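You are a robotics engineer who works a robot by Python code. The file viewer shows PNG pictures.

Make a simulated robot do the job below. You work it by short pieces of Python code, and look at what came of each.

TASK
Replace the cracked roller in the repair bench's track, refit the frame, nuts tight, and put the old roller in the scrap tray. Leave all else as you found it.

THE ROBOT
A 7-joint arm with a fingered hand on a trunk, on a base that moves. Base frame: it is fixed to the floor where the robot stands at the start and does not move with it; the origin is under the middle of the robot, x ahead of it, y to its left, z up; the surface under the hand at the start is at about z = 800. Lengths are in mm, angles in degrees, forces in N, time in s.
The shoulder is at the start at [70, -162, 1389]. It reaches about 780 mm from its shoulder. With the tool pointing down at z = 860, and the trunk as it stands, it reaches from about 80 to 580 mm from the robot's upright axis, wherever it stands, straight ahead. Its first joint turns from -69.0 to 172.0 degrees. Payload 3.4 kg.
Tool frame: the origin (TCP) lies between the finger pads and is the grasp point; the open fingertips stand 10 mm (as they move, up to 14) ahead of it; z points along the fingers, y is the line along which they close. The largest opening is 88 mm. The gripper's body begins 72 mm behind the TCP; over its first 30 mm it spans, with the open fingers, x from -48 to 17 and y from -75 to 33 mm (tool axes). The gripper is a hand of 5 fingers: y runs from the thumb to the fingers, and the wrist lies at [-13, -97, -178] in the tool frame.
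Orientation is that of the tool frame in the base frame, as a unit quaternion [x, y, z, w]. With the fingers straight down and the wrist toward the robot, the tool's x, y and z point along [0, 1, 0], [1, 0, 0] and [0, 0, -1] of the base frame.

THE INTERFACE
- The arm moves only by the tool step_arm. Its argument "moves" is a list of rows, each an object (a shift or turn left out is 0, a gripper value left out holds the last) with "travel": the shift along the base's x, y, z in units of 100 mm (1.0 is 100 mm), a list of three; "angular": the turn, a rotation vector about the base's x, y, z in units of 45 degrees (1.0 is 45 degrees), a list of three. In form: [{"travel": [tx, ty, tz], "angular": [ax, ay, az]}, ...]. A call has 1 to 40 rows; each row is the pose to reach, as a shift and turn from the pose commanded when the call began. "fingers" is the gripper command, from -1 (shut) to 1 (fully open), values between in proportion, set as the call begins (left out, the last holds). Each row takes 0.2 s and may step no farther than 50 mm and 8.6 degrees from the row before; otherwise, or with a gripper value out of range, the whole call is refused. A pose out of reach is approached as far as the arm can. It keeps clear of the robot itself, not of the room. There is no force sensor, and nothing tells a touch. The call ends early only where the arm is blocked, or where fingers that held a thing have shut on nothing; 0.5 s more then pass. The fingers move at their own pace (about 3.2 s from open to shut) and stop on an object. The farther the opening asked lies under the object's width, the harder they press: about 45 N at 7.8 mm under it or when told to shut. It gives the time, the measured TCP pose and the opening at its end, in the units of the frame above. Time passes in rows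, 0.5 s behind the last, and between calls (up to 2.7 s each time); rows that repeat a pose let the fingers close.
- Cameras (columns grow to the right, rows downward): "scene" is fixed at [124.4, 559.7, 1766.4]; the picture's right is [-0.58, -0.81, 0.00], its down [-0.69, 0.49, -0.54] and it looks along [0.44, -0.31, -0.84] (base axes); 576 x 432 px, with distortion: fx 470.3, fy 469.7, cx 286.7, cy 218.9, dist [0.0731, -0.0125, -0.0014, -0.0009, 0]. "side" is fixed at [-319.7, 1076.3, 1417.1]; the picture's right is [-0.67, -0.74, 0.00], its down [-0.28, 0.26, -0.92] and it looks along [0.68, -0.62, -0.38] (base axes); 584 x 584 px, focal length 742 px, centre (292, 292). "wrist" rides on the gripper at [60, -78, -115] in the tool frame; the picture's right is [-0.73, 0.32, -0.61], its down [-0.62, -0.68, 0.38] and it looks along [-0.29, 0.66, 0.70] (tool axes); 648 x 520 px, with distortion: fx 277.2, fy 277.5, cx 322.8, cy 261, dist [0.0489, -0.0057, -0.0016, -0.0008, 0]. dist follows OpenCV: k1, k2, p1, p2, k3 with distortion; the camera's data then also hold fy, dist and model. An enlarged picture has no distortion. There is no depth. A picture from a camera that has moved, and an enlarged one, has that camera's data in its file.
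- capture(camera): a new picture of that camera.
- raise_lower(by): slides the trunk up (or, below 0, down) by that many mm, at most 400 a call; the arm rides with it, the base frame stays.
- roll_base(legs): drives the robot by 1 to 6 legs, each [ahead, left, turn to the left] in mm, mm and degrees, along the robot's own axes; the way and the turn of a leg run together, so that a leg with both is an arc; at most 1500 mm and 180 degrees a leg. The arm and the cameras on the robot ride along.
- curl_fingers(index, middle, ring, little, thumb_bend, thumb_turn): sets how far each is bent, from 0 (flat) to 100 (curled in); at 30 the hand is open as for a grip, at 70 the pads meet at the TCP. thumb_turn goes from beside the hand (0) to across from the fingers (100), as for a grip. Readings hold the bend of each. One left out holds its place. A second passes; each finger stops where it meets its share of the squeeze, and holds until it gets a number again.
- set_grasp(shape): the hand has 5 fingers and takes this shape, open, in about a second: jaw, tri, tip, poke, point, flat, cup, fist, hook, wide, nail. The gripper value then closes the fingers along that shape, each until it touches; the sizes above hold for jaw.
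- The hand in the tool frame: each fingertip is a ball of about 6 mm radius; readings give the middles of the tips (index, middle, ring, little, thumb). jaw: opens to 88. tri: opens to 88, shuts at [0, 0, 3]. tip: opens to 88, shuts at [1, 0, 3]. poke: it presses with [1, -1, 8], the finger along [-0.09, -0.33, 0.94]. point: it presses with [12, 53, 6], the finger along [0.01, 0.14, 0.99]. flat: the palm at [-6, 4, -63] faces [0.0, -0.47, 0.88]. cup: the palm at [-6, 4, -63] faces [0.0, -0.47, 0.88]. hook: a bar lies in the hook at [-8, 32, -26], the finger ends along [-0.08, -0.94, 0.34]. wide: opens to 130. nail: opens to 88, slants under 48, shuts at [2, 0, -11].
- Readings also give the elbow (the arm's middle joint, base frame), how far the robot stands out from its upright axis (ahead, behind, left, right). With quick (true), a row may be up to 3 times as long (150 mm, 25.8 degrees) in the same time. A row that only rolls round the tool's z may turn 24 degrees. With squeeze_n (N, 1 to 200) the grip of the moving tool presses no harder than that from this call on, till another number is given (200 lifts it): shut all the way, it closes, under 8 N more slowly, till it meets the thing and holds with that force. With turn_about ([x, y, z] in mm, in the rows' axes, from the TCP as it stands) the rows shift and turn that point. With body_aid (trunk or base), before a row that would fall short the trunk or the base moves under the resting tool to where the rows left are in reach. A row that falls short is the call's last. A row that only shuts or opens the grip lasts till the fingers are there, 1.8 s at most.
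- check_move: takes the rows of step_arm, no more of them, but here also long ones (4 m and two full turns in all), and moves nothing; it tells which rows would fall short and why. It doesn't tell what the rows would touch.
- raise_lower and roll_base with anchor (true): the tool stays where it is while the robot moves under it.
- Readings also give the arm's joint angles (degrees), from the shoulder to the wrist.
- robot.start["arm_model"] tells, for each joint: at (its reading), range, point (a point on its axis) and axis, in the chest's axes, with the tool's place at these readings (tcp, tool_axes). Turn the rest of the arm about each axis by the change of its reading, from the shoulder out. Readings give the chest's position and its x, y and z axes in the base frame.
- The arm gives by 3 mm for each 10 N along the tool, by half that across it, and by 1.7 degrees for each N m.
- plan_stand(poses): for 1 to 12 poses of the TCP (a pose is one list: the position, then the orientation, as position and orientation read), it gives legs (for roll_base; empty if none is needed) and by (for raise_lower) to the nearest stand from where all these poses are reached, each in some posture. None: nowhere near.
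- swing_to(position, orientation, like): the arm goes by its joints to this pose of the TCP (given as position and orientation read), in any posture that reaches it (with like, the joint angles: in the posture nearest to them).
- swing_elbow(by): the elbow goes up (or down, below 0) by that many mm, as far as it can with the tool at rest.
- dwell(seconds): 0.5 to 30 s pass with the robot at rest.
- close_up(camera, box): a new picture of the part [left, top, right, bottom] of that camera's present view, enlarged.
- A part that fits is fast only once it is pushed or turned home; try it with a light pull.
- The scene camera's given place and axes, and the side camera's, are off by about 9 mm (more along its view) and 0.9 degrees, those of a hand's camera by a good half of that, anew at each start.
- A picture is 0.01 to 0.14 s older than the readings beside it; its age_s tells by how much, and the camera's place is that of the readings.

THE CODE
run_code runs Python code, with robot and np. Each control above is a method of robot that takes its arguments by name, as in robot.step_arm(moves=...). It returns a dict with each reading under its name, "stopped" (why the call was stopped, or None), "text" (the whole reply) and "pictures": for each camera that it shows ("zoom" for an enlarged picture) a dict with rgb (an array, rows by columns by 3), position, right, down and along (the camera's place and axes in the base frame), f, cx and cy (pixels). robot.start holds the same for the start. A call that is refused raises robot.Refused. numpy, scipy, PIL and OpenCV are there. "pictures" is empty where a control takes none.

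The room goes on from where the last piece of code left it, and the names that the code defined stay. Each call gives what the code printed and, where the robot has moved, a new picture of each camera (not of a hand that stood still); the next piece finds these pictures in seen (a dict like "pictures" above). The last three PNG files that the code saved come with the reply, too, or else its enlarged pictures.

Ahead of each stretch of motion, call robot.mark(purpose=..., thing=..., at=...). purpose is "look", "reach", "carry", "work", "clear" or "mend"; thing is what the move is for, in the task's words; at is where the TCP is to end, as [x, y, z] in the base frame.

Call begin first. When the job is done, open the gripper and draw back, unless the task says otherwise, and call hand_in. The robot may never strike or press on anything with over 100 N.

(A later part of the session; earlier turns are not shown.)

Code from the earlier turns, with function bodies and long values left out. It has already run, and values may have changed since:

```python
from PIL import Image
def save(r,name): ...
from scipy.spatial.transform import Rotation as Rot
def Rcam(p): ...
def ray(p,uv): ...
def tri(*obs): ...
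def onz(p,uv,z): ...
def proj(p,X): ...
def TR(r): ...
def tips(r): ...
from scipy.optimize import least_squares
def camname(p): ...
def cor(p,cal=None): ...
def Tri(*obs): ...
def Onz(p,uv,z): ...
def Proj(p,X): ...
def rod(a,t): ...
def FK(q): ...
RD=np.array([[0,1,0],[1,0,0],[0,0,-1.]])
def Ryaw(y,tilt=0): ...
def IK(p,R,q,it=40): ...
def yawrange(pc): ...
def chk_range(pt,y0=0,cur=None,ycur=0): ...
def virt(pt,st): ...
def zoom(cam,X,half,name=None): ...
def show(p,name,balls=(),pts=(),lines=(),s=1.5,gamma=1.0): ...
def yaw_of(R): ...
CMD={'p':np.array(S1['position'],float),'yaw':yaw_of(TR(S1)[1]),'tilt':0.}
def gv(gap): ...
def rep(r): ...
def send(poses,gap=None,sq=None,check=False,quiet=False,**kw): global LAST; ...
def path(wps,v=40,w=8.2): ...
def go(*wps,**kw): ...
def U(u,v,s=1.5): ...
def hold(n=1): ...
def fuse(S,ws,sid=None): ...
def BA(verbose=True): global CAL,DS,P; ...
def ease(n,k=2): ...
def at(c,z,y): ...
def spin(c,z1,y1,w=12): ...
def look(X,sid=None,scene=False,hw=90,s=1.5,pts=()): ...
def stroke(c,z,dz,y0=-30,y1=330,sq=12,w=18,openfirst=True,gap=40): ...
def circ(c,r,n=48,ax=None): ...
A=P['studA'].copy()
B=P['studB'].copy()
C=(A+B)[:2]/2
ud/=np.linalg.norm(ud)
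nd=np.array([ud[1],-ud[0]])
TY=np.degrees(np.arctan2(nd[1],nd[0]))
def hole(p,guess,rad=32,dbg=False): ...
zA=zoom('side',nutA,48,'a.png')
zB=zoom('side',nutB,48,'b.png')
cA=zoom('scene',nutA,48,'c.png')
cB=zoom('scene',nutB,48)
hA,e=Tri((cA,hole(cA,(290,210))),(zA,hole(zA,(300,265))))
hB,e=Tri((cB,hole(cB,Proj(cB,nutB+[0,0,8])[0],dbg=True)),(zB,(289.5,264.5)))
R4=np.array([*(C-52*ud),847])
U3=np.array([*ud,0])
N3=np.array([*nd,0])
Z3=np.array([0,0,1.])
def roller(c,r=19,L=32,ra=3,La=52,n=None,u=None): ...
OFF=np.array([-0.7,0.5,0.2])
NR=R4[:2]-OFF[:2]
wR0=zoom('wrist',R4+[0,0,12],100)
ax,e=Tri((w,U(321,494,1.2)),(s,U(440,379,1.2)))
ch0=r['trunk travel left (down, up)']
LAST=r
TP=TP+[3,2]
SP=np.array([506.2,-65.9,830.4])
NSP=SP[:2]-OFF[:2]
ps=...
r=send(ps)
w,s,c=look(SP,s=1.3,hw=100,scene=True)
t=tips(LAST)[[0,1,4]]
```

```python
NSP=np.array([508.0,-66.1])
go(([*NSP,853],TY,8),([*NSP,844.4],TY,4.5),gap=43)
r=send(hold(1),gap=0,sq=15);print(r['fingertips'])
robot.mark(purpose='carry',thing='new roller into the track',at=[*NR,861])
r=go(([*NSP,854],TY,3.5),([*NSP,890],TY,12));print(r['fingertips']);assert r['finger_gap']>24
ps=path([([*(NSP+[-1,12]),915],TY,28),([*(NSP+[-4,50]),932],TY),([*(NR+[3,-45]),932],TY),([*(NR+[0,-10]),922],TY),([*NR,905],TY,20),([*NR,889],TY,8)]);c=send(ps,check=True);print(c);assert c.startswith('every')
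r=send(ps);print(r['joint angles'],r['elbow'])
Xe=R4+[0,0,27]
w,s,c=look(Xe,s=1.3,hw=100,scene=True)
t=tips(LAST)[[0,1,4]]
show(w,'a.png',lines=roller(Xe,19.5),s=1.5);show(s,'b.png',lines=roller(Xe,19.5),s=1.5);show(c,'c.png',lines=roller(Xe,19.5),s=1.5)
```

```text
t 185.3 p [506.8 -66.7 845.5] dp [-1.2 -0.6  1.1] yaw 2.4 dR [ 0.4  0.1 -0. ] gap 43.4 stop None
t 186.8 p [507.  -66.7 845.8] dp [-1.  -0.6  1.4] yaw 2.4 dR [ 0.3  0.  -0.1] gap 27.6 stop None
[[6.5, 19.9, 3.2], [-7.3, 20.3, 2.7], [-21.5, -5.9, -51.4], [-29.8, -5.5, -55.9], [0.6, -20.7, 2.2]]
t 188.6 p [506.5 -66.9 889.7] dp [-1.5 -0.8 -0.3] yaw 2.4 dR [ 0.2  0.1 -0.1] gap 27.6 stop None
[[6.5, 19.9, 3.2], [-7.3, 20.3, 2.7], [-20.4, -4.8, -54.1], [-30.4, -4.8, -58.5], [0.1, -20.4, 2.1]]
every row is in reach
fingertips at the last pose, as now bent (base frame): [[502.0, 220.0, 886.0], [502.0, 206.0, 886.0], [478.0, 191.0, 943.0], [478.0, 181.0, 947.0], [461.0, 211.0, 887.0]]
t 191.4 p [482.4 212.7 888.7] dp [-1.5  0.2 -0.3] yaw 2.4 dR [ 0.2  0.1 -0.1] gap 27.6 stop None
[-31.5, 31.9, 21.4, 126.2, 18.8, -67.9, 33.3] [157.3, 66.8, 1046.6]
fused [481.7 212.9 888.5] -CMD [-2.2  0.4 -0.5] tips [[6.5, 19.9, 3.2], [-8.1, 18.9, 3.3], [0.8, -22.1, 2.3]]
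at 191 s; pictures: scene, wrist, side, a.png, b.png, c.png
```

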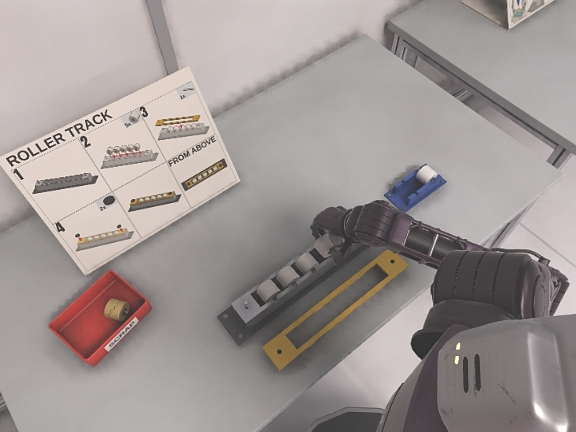

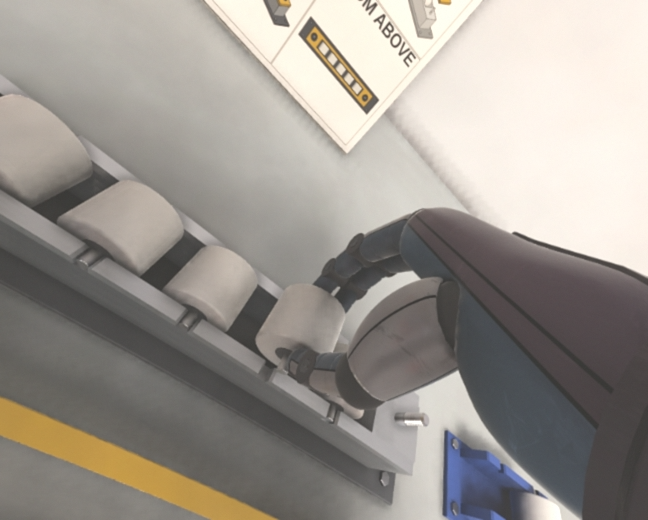

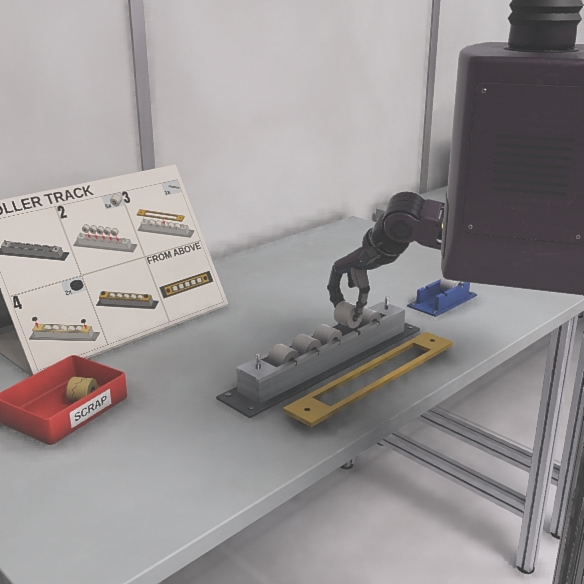

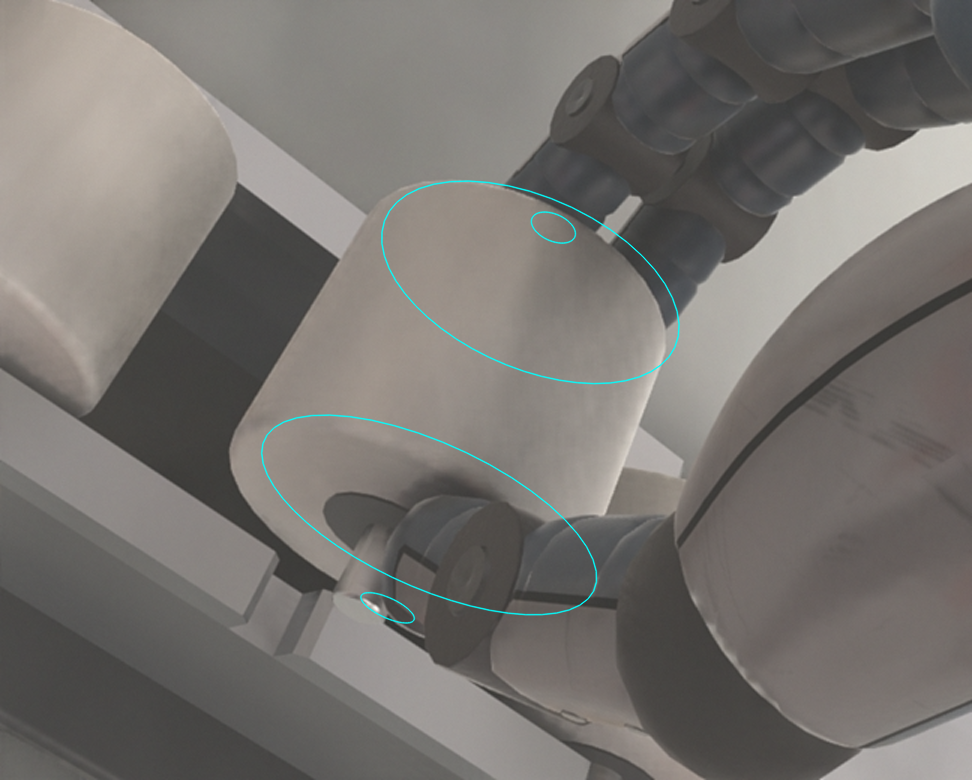

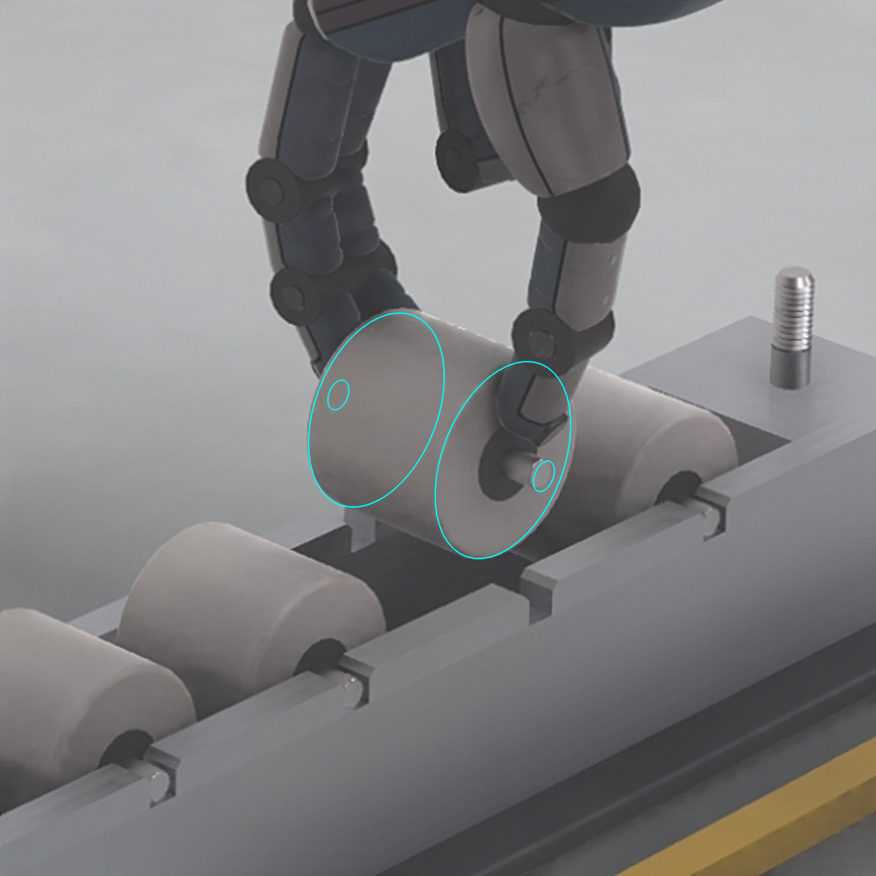

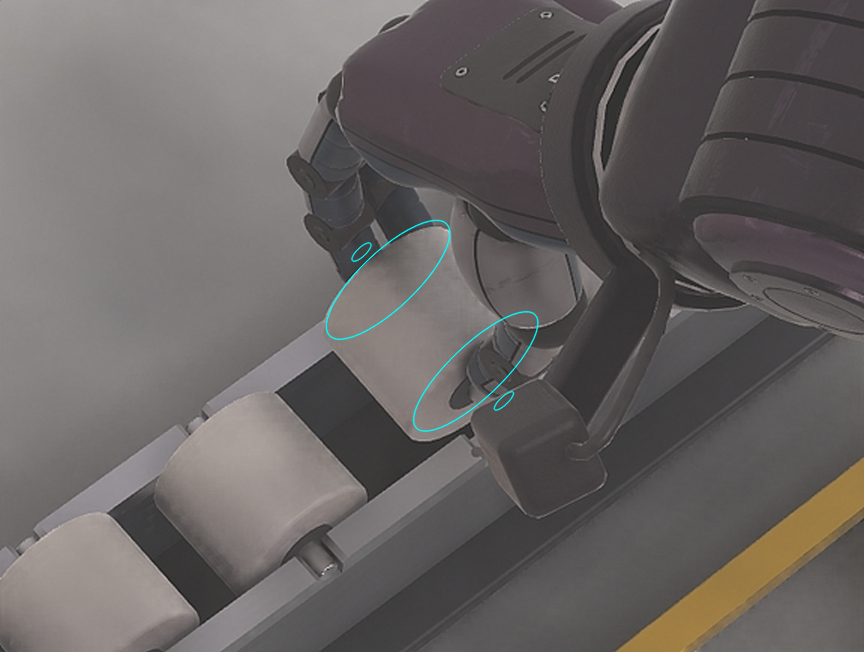

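```python
from scipy.spatial import ConvexHull
def sil_res(p,pts,c,n,r=20,L=33,b=1.2):
    u=np.cross(Z3,n);u/=np.linalg.norm(u);z=np.cross(n,u)
    X=np.vstack([circ(c+s*n*l,rr,96,ax=(u,z)) for s in (-1,1) for l,rr in ((L/2-b,r),(L/2,r-b))])
    h=ConvexHull(Proj(p,X)).equations;q=cor(p);sc=((c-q['position'])@q['along'])/p['f']
    return (np.c_[pts,np.ones(len(pts))]@h.T).max(1)*sc
UU=lambda L,s=1.5: np.array([U(*a,s) for a in L])
pw=UU([(231,455),(236,432),(300,322),(375,208),(400,190),(440,181),(500,188),(560,211),(620,250),(655,295),(666,335),(660,365),(630,448),(608,510),(245,502),(285,547)])
pS=UU([(310,440),(320,385),(350,335),(400,309),(450,323),(510,348),(576,420),(565,470),(540,520),(480,557),(420,535),(350,505),(318,478)])
pc=UU([(328,330),(335,303),(380,257),(425,228),(445,228),(370,385),(415,438),(440,439),(470,424)])
nw=UU([(237,180),(222,122),(170,62),(110,22),(165,300),(100,400)]);nS=UU([(210,521),(160,548),(125,605),(290,547),(360,578),(385,620)]);nc=UU([(157,490),(190,437),(240,398),(275,393),(320,440),(366,495),(195,548)])
R3=np.array([*C,847])
def f(x):
    cc=Xe+x[:3];n=N3+U3*np.radians(x[3])+Z3*np.radians(x[4]);n/=np.linalg.norm(n);dw=x[5:8];k=dict(r=x[8],L=x[9]);r3=R3+N3*x[10]
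    ae=cc-25.5*n
    return np.r_[sil_res(w,pw,cc-dw,n,**k),sil_res(s,pS,cc,n,**k),sil_res(c,pc,cc,n,**k),sil_res(w,nw,r3-dw,N3,**k),sil_res(s,nS,r3,N3,**k),sil_res(c,nc,r3,N3,**k),(Proj(w,ae-dw)[0]-U(360,607))*.15,(Proj(s,ae)[0]-U(543,473))*.3,dw*.3]
o=least_squares(f,np.r_[np.zeros(8),20,33,0],diff_step=None,loss='soft_l1',f_scale=.3);print(o.x,np.sqrt(np.mean(o.fun**2)))
print('offset along track, across',o.x[:3]@U3,o.x[:3]@N3)
```

```text
[-3.   2.3  2.4 -1.7 -0.5  0.1  0.   1.4 19.8 34.1 -0.1] 0.2500243618785257
offset along track, across 2.442585181489937 -2.9193262429078053
at 191 s; pictures: none, as the robot has not moved
```

```python
NR2=NR+[2.8,-2.1];YR=TY+1.4
r=go(([*NR2,886],YR,3),([*NR2,868.5],YR,4))
Xe=R4+[0,0,9]
w,s,c=look(Xe,s=1.3,hw=100,scene=True)
show(w,'a.png',lines=roller(Xe,19.5),s=1.5);show(s,'b.png',lines=roller(Xe,19.5),s=1.5);show(c,'c.png',lines=roller(Xe,19.5),s=1.5)
```

```text
t 193.2 p [485.5 210.6 868.8] dp [-1.2  0.2  0.3] yaw 3.8 dR [ 0.3  0.2 -0.3] gap 27.2 stop None
fused [484.4 210.7 869. ] -CMD [-2.3  0.3  0.5] tips [[6.5, 19.9, 3.2], [-8.1, 18.9, 3.3], [0.8, -22.1, 2.3]]
at 193 s; pictures: scene, wrist, side, a.png, b.png, c.png
```

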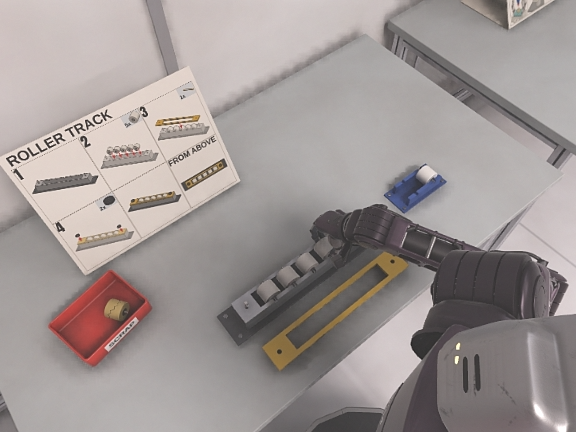

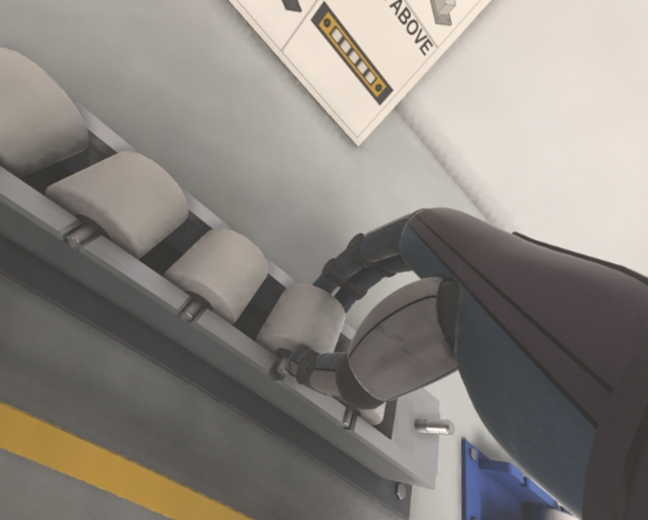

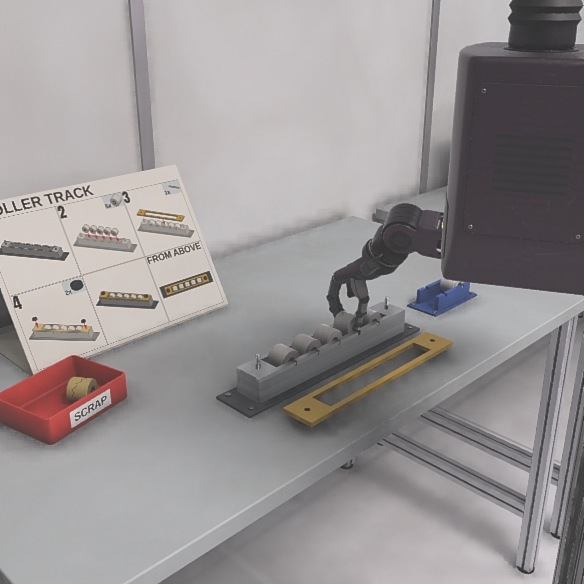

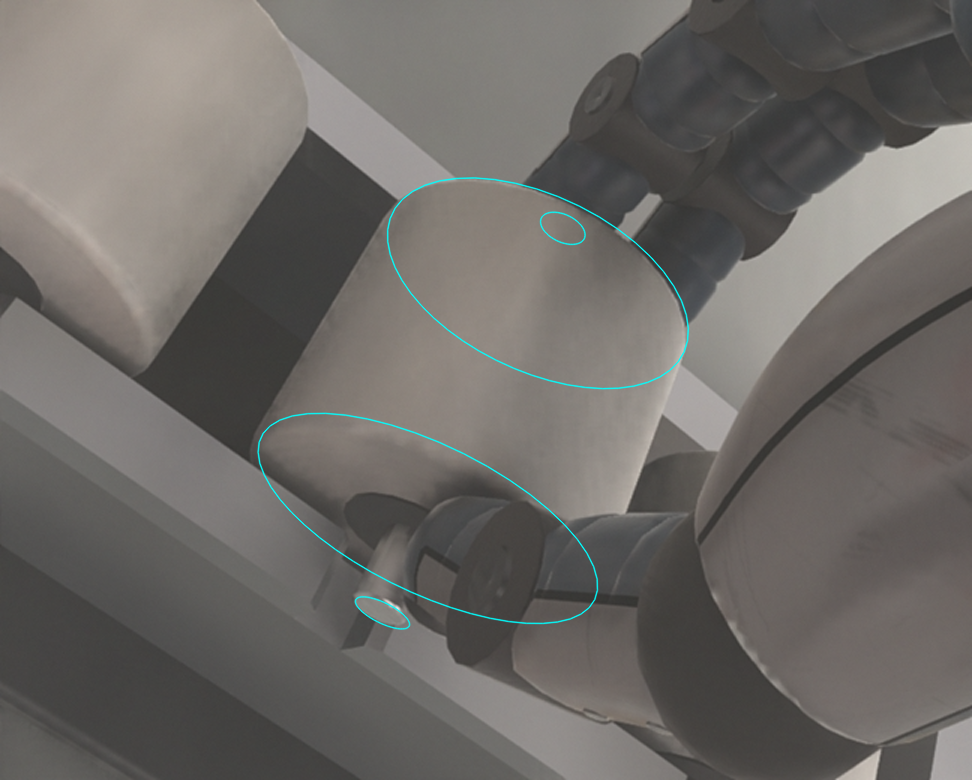

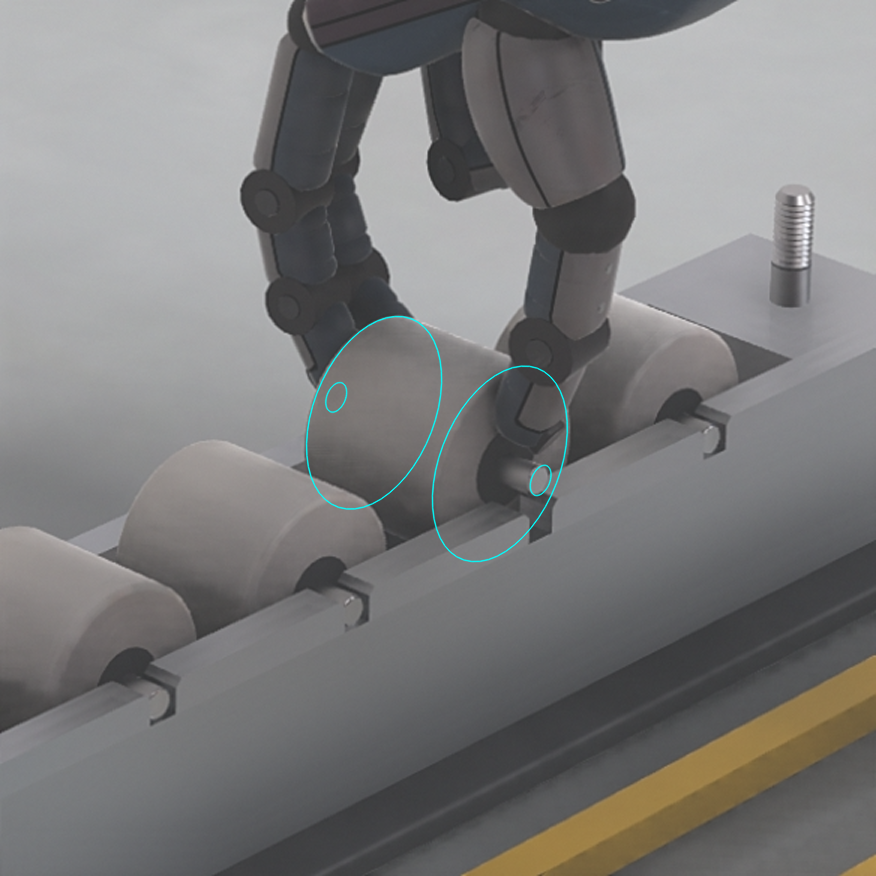

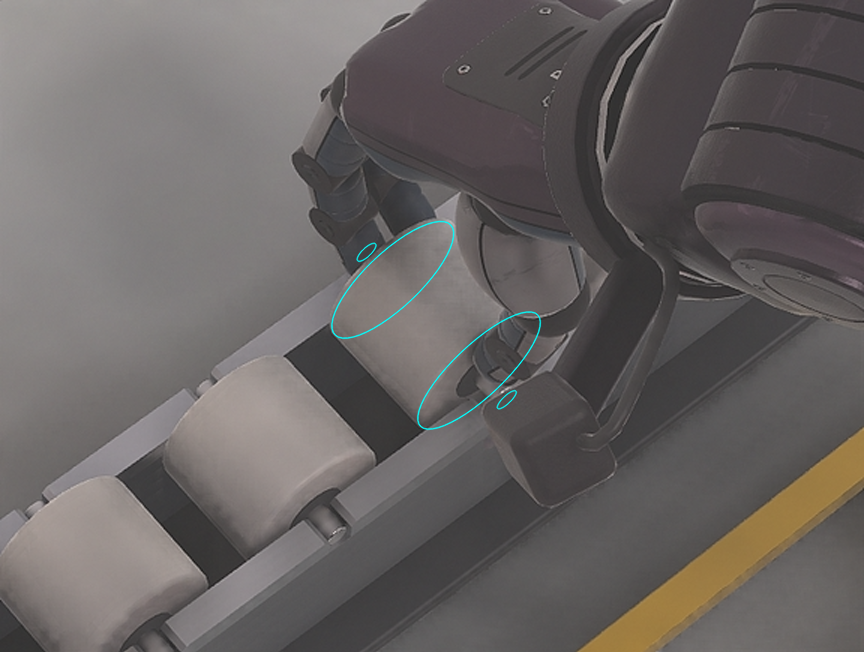

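```python
r=go(([*NR2,859.6],YR,2.5))
sz=zoom('side',R4,48);show(sz,'c.png',lines=roller(R4,19.5),s=1.2)
robot.mark(purpose='clear',thing='new roller',at=[*NR2,885])
send(hold(1),gap=48)
w,s,_=look(R4,s=1.3,hw=100)
show(w,'a.png',lines=roller(R4,19.5),s=1.2);show(s,'b.png',lines=roller(R4,19.5),s=1.2)
```

```text
t 194.2 p [484.5 209.8 861.4] dp [-2.2 -0.6  1.8] yaw 3.8 dR [ 0.3  0.  -0.3] gap 27.3 stop None
t 195.6 p [484.2 209.5 861. ] dp [-2.5 -0.9  1.4] yaw 3.8 dR [ 0.3  0.2 -0.3] gap 48.4 stop None
fused [484.3 209.3 859.9] -CMD [-2.5 -1.1  0.3] tips [[7.3, 29.8, 2.5], [-7.6, 29.6, 4.2], [-0.2, -30.7, 4.0]]
at 196 s; pictures: scene, wrist, side, c.png, a.png, b.png
```

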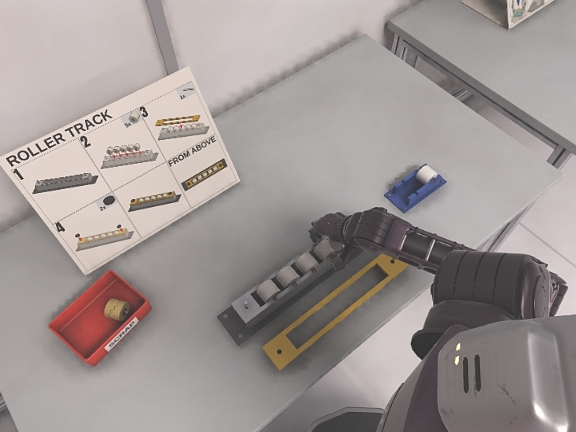

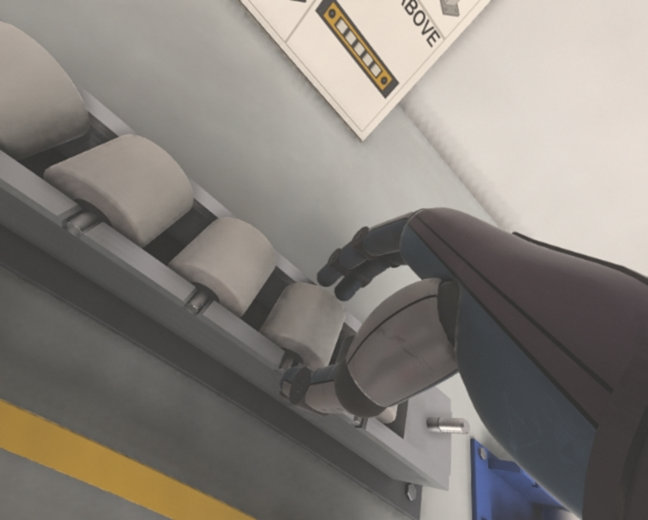

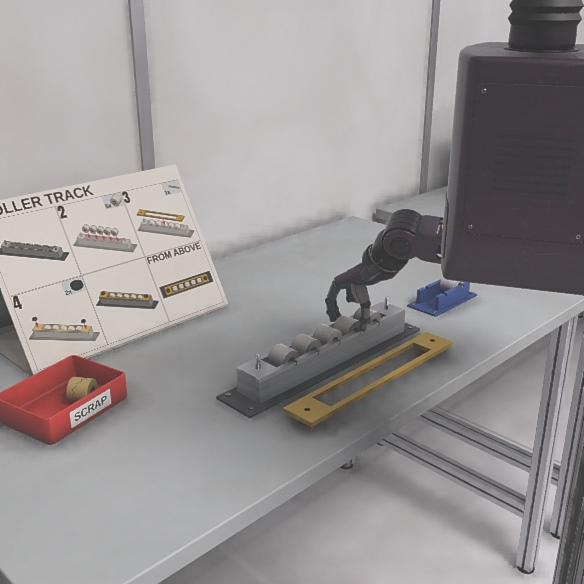

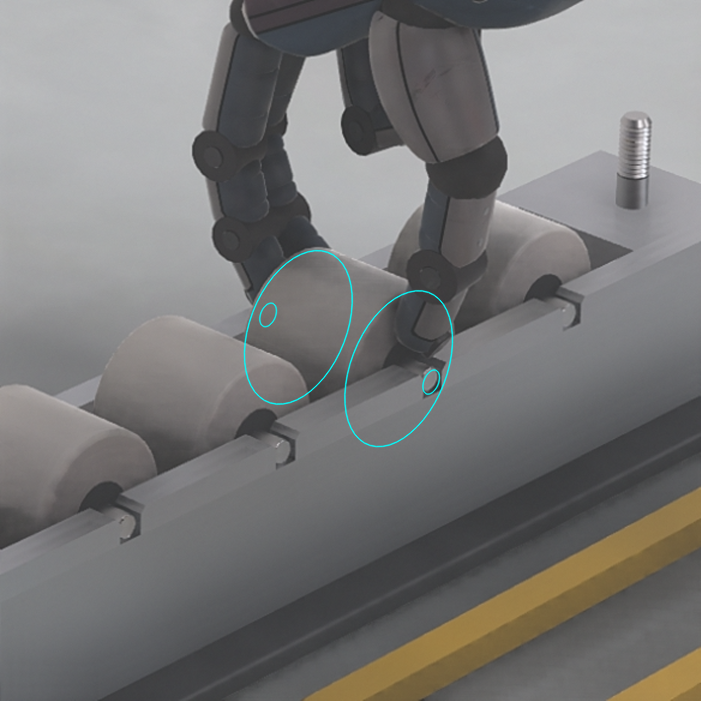

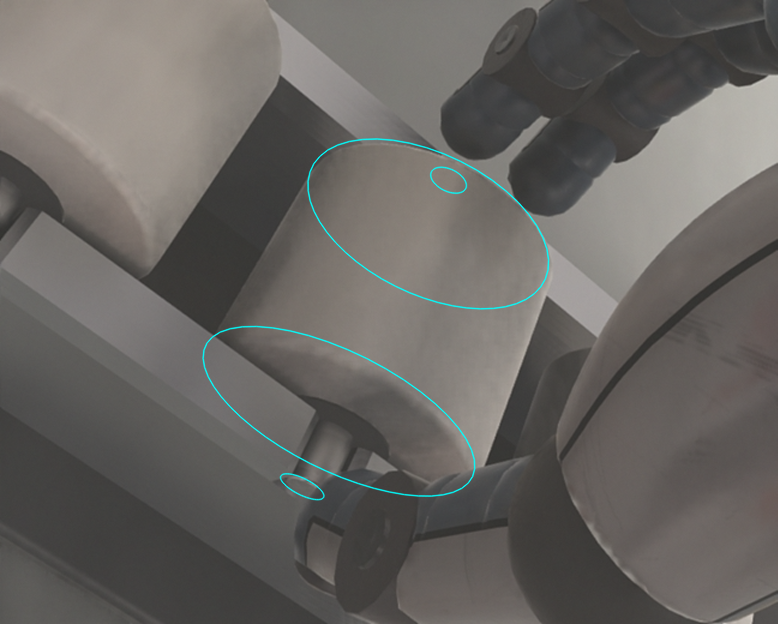

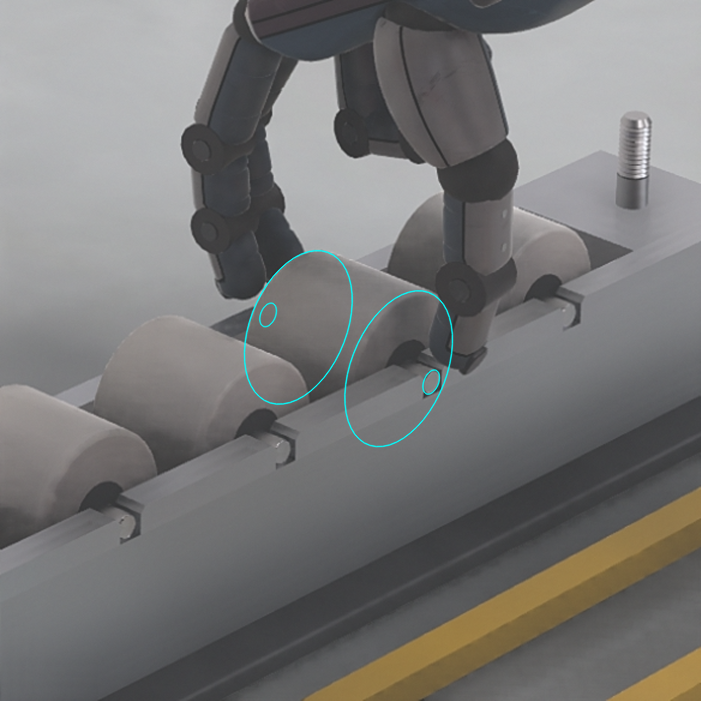

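```python
robot.mark(purpose='clear',thing='new roller',at=[*NR2,970])
r=robot.raise_lower(by=110);LAST=r;CMD['p']=CMD['p']+[0,0,110];rep(r);print(r['trunk travel left (down, up)'])
def frame_holes(gA,gB,dbg=False):
    out=[];pics=[]
    for g in (gA,gB):
        z=zoom('side',g,48);c=zoom('scene',g,48);pics+=[z,c]
        X,e=Tri((c,hole(c,Proj(c,g)[0],26,dbg)),(z,hole(z,Proj(z,g)[0],34,dbg)));print(X,np.array(e));out.append(X)
    d=out[0]-out[1];print('len %.1f yaw %.2f'%(np.linalg.norm(d),np.degrees(np.arctan2(-d[0],d[1]))))
    return out[0],out[1],pics
hA,hB,pics=frame_holes(hA,hB,True)
cR=zoom('scene',R4,48);show(cR,'a.png',lines=roller(R4,19.5),s=1.3);show(pics[3],'b.png',s=1);show(pics[2],'c.png',s=1)
```

```text
t 197.5 p [484.1 209.7 969.2] dp [-2.6 -0.7 -0.4] yaw 3.8 dR [ 0.3  0.2 -0.3] gap 48.7 stop None
[-875.0, 65.0]
ell [289.9 216. ] [30.3 30.9]
ell [294. 289.] [22.5 40.6]
[367.8 419.3 822.3] [0.1 0.1]
ell [291.5 219.6] [24.5 28.2]
ell [289.5 294.8] [15.8 34.2]
[383.7  99.5 822.3] [0.1 0.1]
len 320.2 yaw 2.85
at 197 s; pictures: scene, wrist, side, a.png, b.png, c.png
```

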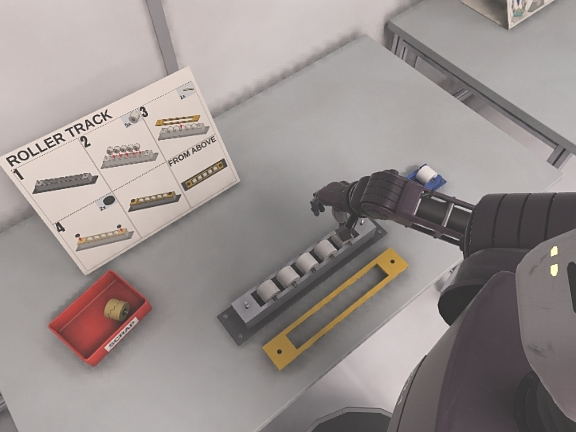

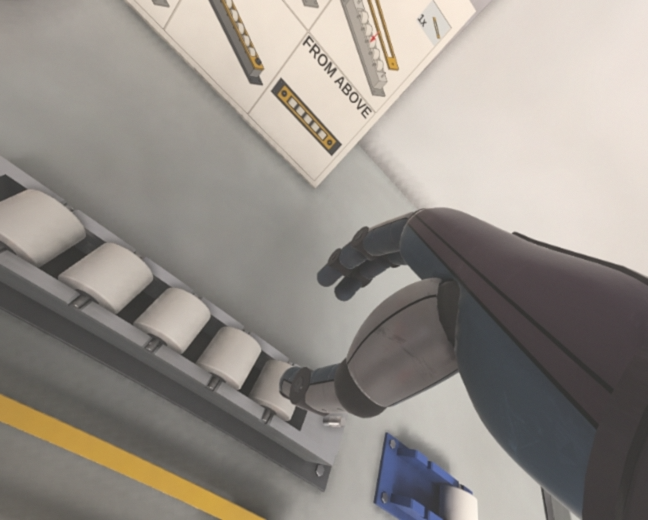

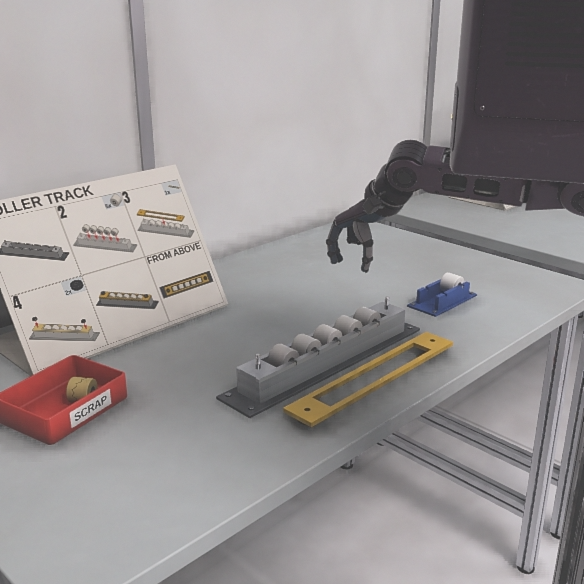

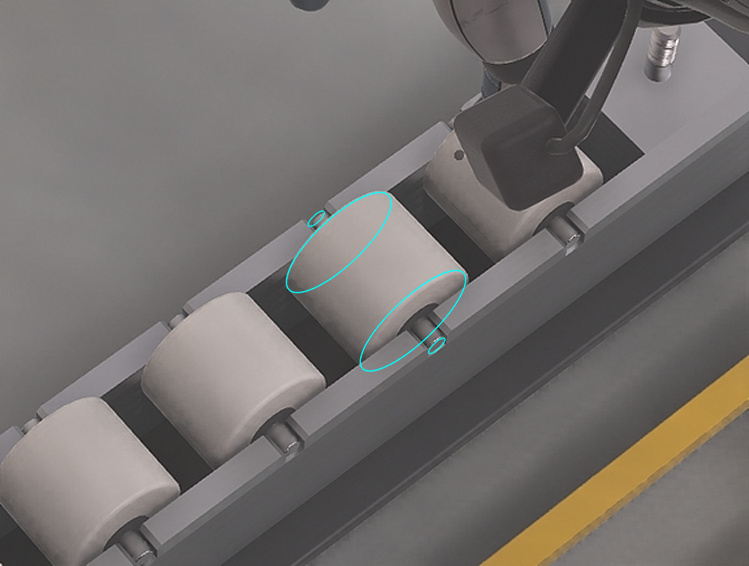

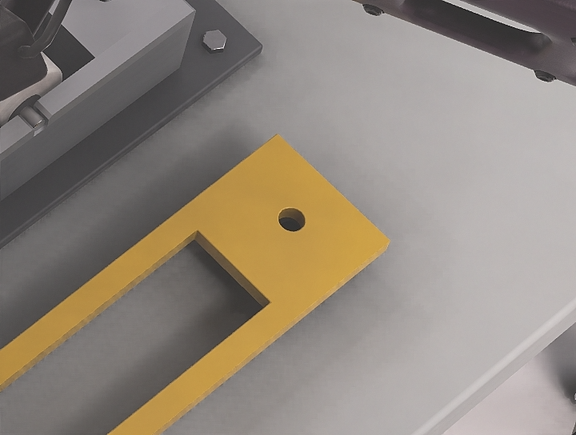

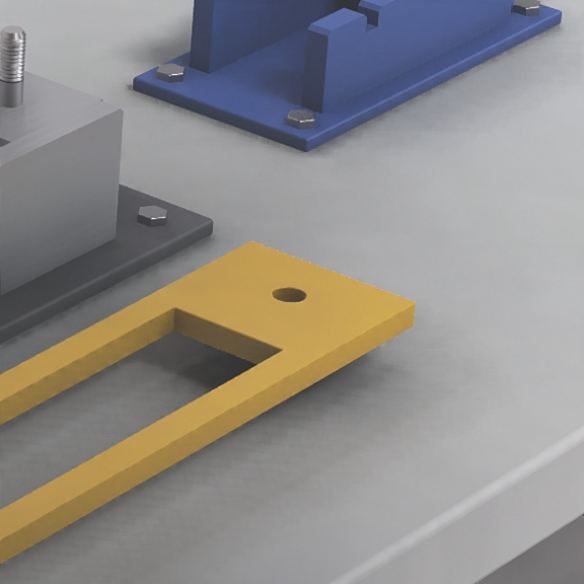

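```python
OFF=np.array([-1.7,-0.3,0.2]);Fc=(hA+hB)[:2]/2;Fn2=Fc-OFF[:2]+0.6*ud;YF=2.95
robot.mark(purpose='reach',thing='frame',at=[*Fn2,822])
ps=path([([*(Fn2+[14,-6]),900],YF),([*(Fn2+[2,-1]),872],YF),([*Fn2,842],YF,18),([*Fn2,821.6],YF,7)]);c=send(ps,check=True);print(c);assert c.startswith('every')
r=send(ps,gap=73);print(r['joint angles'])
w,s,_=look(np.array([*Fc,822.3]),s=1.1,hw=120)
```

```text
every row is in reach
fingertips at the last pose, as now bent (base frame): [[405.0, 268.0, 819.0], [405.0, 253.0, 818.0], [370.0, 238.0, 869.0], [370.0, 228.0, 874.0], [344.0, 258.0, 819.0]]
t 199.8 p [375.4 260.4 823.6] dp [-2.   0.1  2. ] yaw 3.0 dR [ 0.3 -0.2  0.2] gap 73.3 stop None
[-35.3, 12.7, 3.9, 102.1, -12.4, -35.9, 42.6]
fused [374.4 259.9 823.5] -CMD [-3.  -0.3  1.9] tips [[7.3, 42.2, 3.1], [-8.1, 42.3, 4.7], [0.1, -44.2, 2.9]]
at 200 s; pictures: scene, wrist, side, a.png, b.png
```

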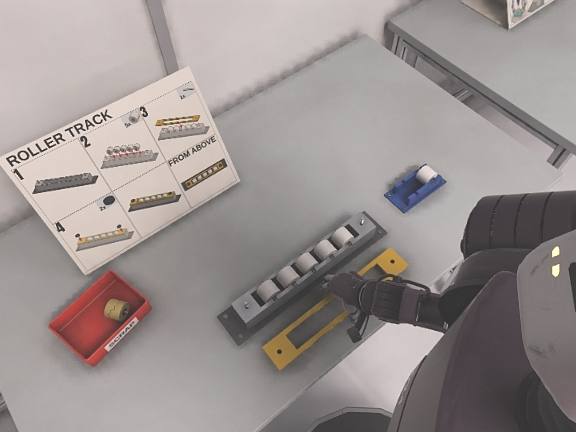

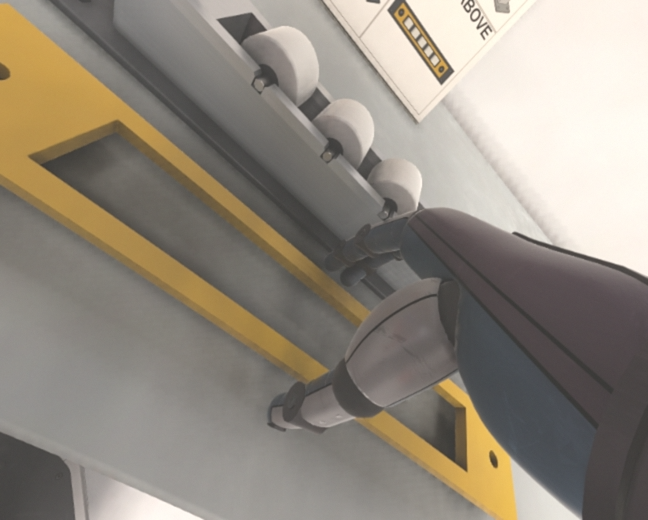

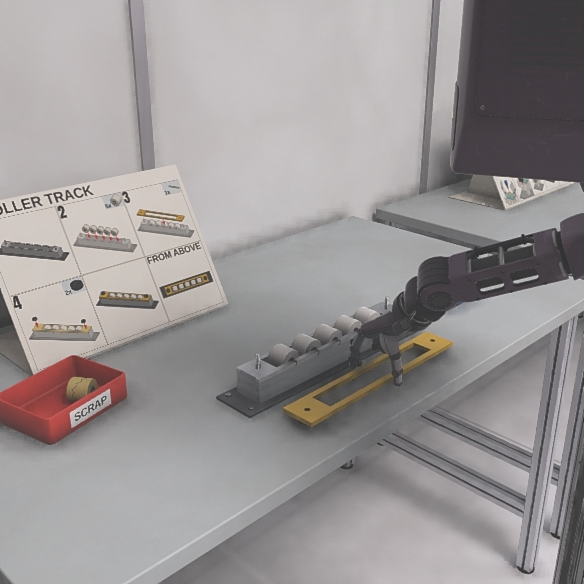

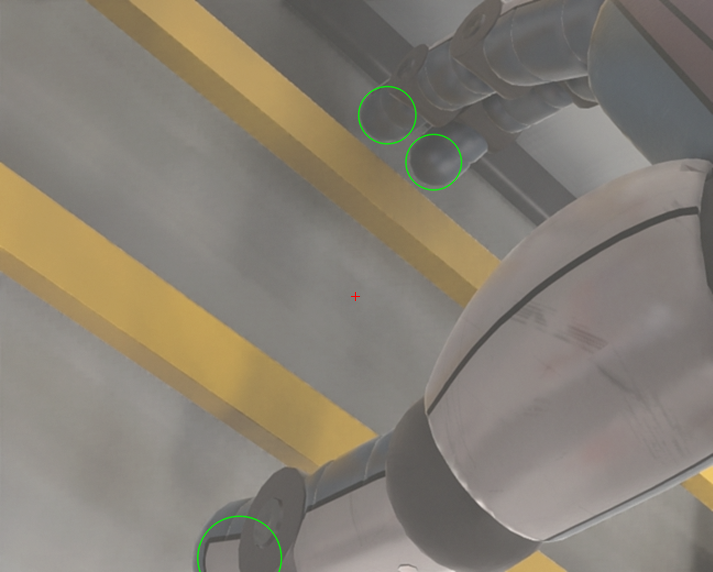

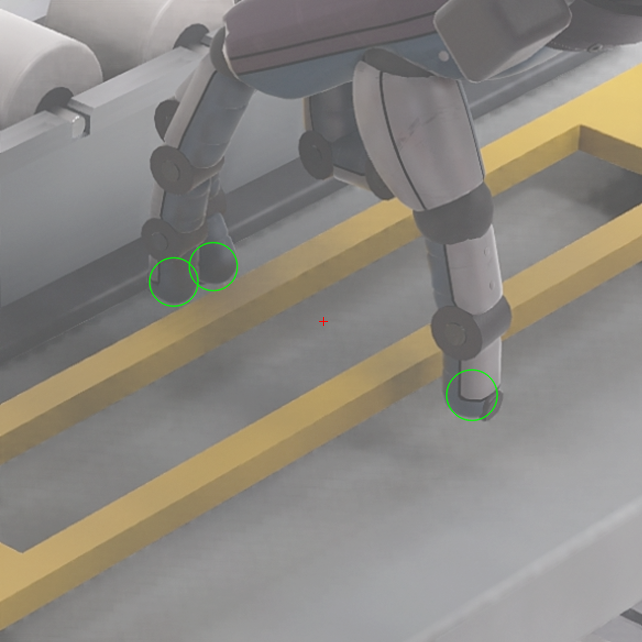

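```python
Fn2=Fn2+[0.8,0]
send([(np.array([*Fn2,819.9]),YF,0.)],gap=65,quiet=True)
r=send(hold(1),gap=0,sq=22);print(r['fingertips'])
NC2=Fn2+(C-Fc);YC=YF+TY-2.85
robot.mark(purpose='carry',thing='frame onto the studs',at=[*NC2,858])
r=go(([*Fn2,829],YF,3),([*Fn2,850],YF,8));print(r['fingertips']);assert r['finger_gap']>42
hA1,hB1,pics=frame_holes(hA+[0,0,30],hB+[0,0,30],True)
assert abs(hA1[2]-hB1[2])<14 and abs(np.linalg.norm(hA1-hB1)-320)<2
ps=path([([*Fn2,885],YF,14),([*(Fn2+15*nd),898],YF,12),([*(NC2-12*nd),898],YC,22),([*NC2,895],YC,7),([*NC2,889],YC,4)])
r=send(ps);print(r['joint angles'])
zA=zoom('side',A+[0,0,8],48,'a.png');zB=zoom('side',B+[0,0,8],48,'b.png');cA=zoom('scene',A+[0,0,16],48);cB=zoom('scene',B+[0,0,16],48)
Image.fromarray(np.vstack([cA['rgb'],cB['rgb']]).astype(np.uint8)).save('c.png')
```

```text
t 201.3 p [376.5 259.5 820.1] dp [-1.7 -0.8  0.2] yaw 3.0 dR [ 0.2 -0.1  0. ] gap 55.4 stop None
[[5.9, 34.6, 3.9], [-8.0, 34.3, 3.2], [-20.5, -5.8, -52.7], [-29.9, -7.7, -56.6], [1.1, -30.4, 3.0]]
t 203.7 p [378.  260.3 850.4] dp [-0.2  0.   0.4] yaw 3.0 dR [ 0.3  0.  -0. ] gap 52.3 stop None
[[6.8, 33.3, 3.7], [-6.7, 33.8, 3.5], [-21.4, -5.0, -54.1], [-30.8, -6.8, -58.9], [1.1, -30.4, 3.0]]
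ell [281.6 206.5] [31.  31.5]
ell [286.5 265.2] [20. 41.]
[370.4 419.8 858.8] [0.2 0.2]
ell [279.7 223.4] [24.4 28.9]
ell [-29.2 210. ] [ 42.7 569. ]
[400.2 158.3 896.2] [42.6 42.6]
len 265.8 yaw 6.50
Traceback (most recent call last):
  File "code51", line 8, in <module>
    assert abs(hA1[2]-hB1[2])<14 and abs(np.linalg.norm(hA1-hB1)-320)<2
           ^^^^^^^^^^^^^^^^^^^^^^^^^^^^^^^^^^^^^^^^^^^^^^^^^^^^^^^^^^^^
AssertionError
at 204 s; pictures: scene, wrist, side, 300_zoom.png, 301_zoom.png, 302_zoom.png
```

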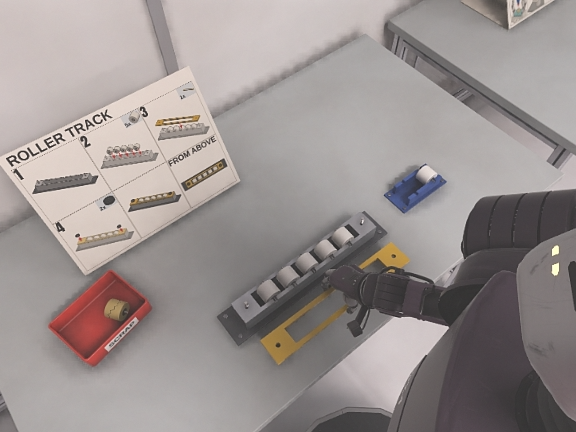

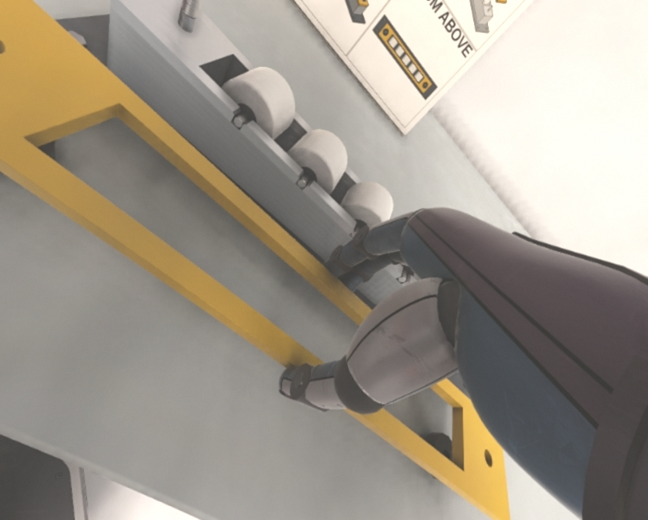

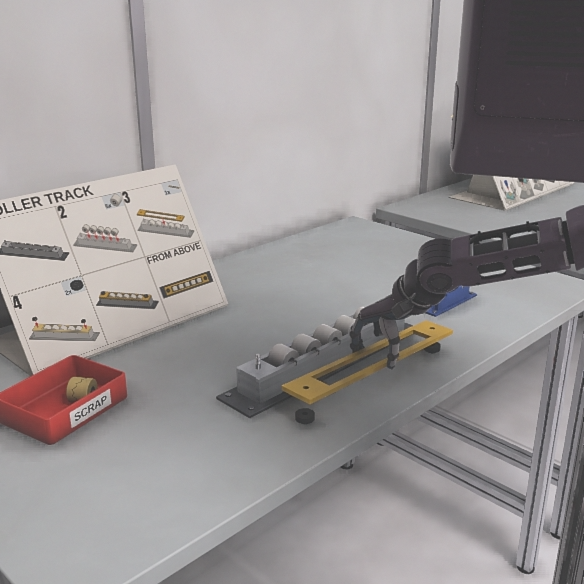

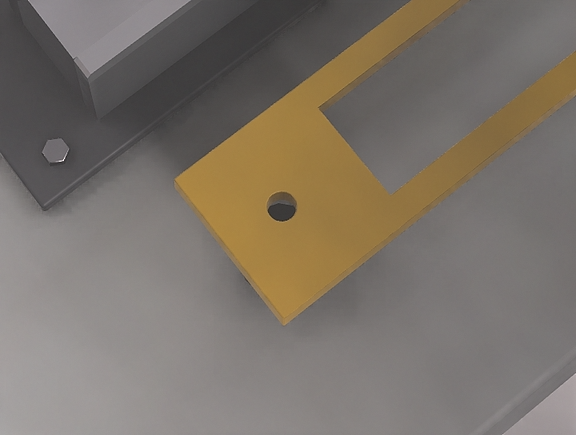

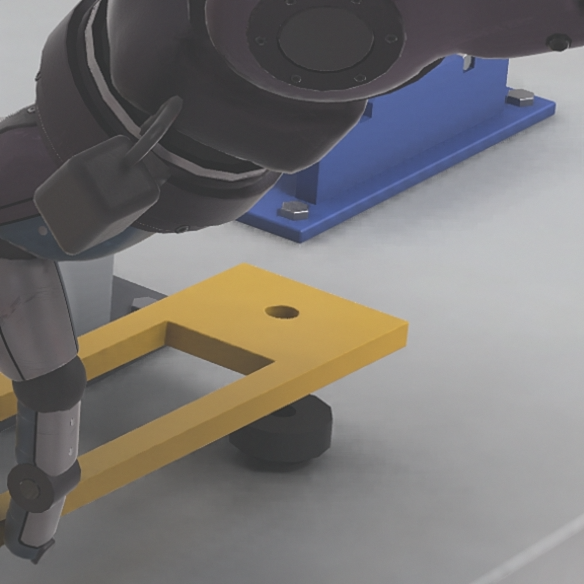

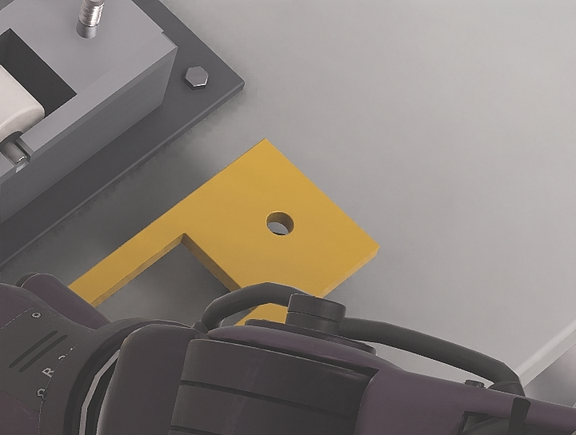

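```python
hB1,e=Tri((pics[3],(279.7,223.4)),(pics[2],(282,312.5)));print(hA1,hB1,e,np.linalg.norm(hA1-hB1))
d=hA1-hB1;print('yaw',np.degrees(np.arctan2(-d[0],d[1])),'pitch',np.degrees(np.arcsin(d[2]/320)),'centre-CMD',(hA1+hB1)/2-CMD['p'])
print(Tri((pics[3],(266,139)),(pics[2],(244,263))),Tri((pics[3],(380,246)),(pics[2],(408,322))))
w,s,_=look((hA1+hB1)/2,s=1.2,hw=100)
```

```text
[370.4 419.8 858.8] [385.9 100.  845.4] [np.float64(0.05851972623515122), np.float64(0.058519726235289386)] 320.374756068025
yaw 2.7791607138625607 pitch 2.40169917254322 centre-CMD [-0.  -0.4  2.1]
(array([415.2,  79.9, 844.6]), [np.float64(0.1788832818747973), np.float64(0.17888328187485286)]) (array([358.2,  77. , 844.7]), [np.float64(0.18306591683734022), np.float64(0.18306591683731366)])
fused [377.1 260.2 850.4] -CMD [-1.  -0.1  0.4] tips [[6.8, 33.3, 3.7], [-6.7, 33.8, 3.5], [1.1, -30.4, 3.0]]
at 204 s; pictures: a.png, b.png
```

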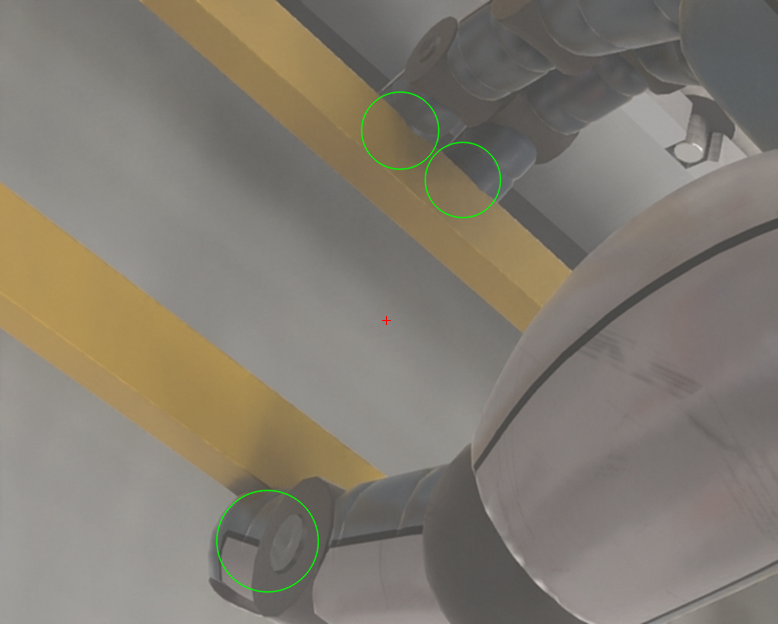

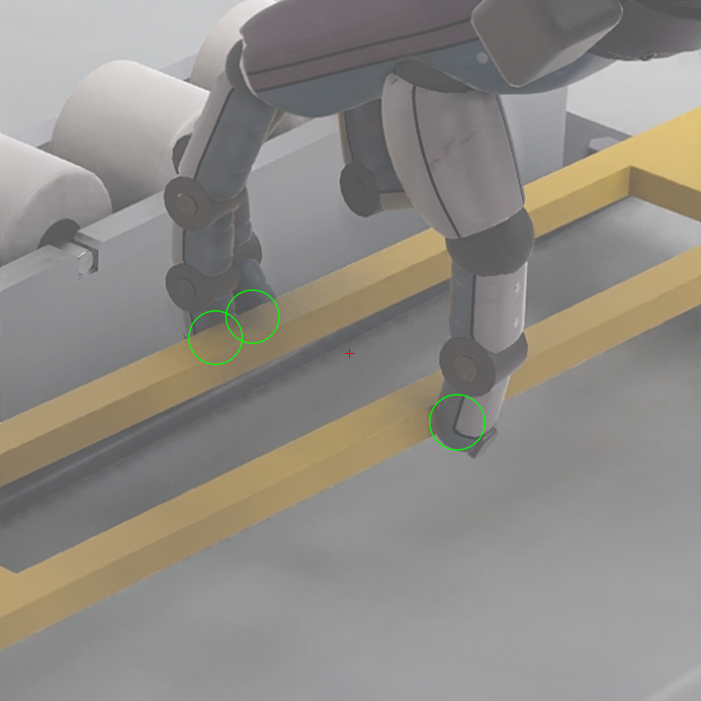

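```python
def Ryaw(y,tilt=0): return Rot.from_euler('z',y,degrees=True).as_matrix()@Rot.from_euler('x',tilt,degrees=True).as_matrix()@RD
NC2=C-((hA1+hB1)/2-CMD['p'])[:2];YC=YF+TY-2.78;TC=-2.4
ps=path([([*Fn2,858],YF,8,-0.4),([*Fn2,885],YF,14,-1.6),([*(Fn2+15*nd),898],YF,12,TC),([*(NC2-14*nd),898],YC,20,TC),([*NC2,895],YC,6,TC),([*NC2,890],YC,3,TC)])
r=send(ps);print(r['joint angles'],r['fingertips'])
def fpics():
    global zA,zB,cA,cB
    zA=zoom('side',A+[0,0,8],48,'a.png');zB=zoom('side',B+[0,0,8],48,'b.png');cA=zoom('scene',A+[0,0,16],48);cB=zoom('scene',B+[0,0,16],48)
    Image.fromarray(np.vstack([cA['rgb'],cB['rgb']]).astype(np.uint8)).save('c.png')
fpics()
```

```text
t 206.9 p [479.1 264.  890.9] dp [-2.  -1.4  0.9] yaw 2.6 dR [ 0.2  0.1 -0.1] gap 51.2 stop None
[-22.4, 22.9, 4.5, 107.6, -0.6, -55.6, 37.5] [[6.8, 33.3, 3.7], [-6.7, 33.8, 3.5], [-21.4, -5.0, -54.1], [-30.8, -6.8, -58.9], [1.1, -30.4, 3.0]]
at 207 s; pictures: scene, wrist, side, a.png, b.png, c.png
```

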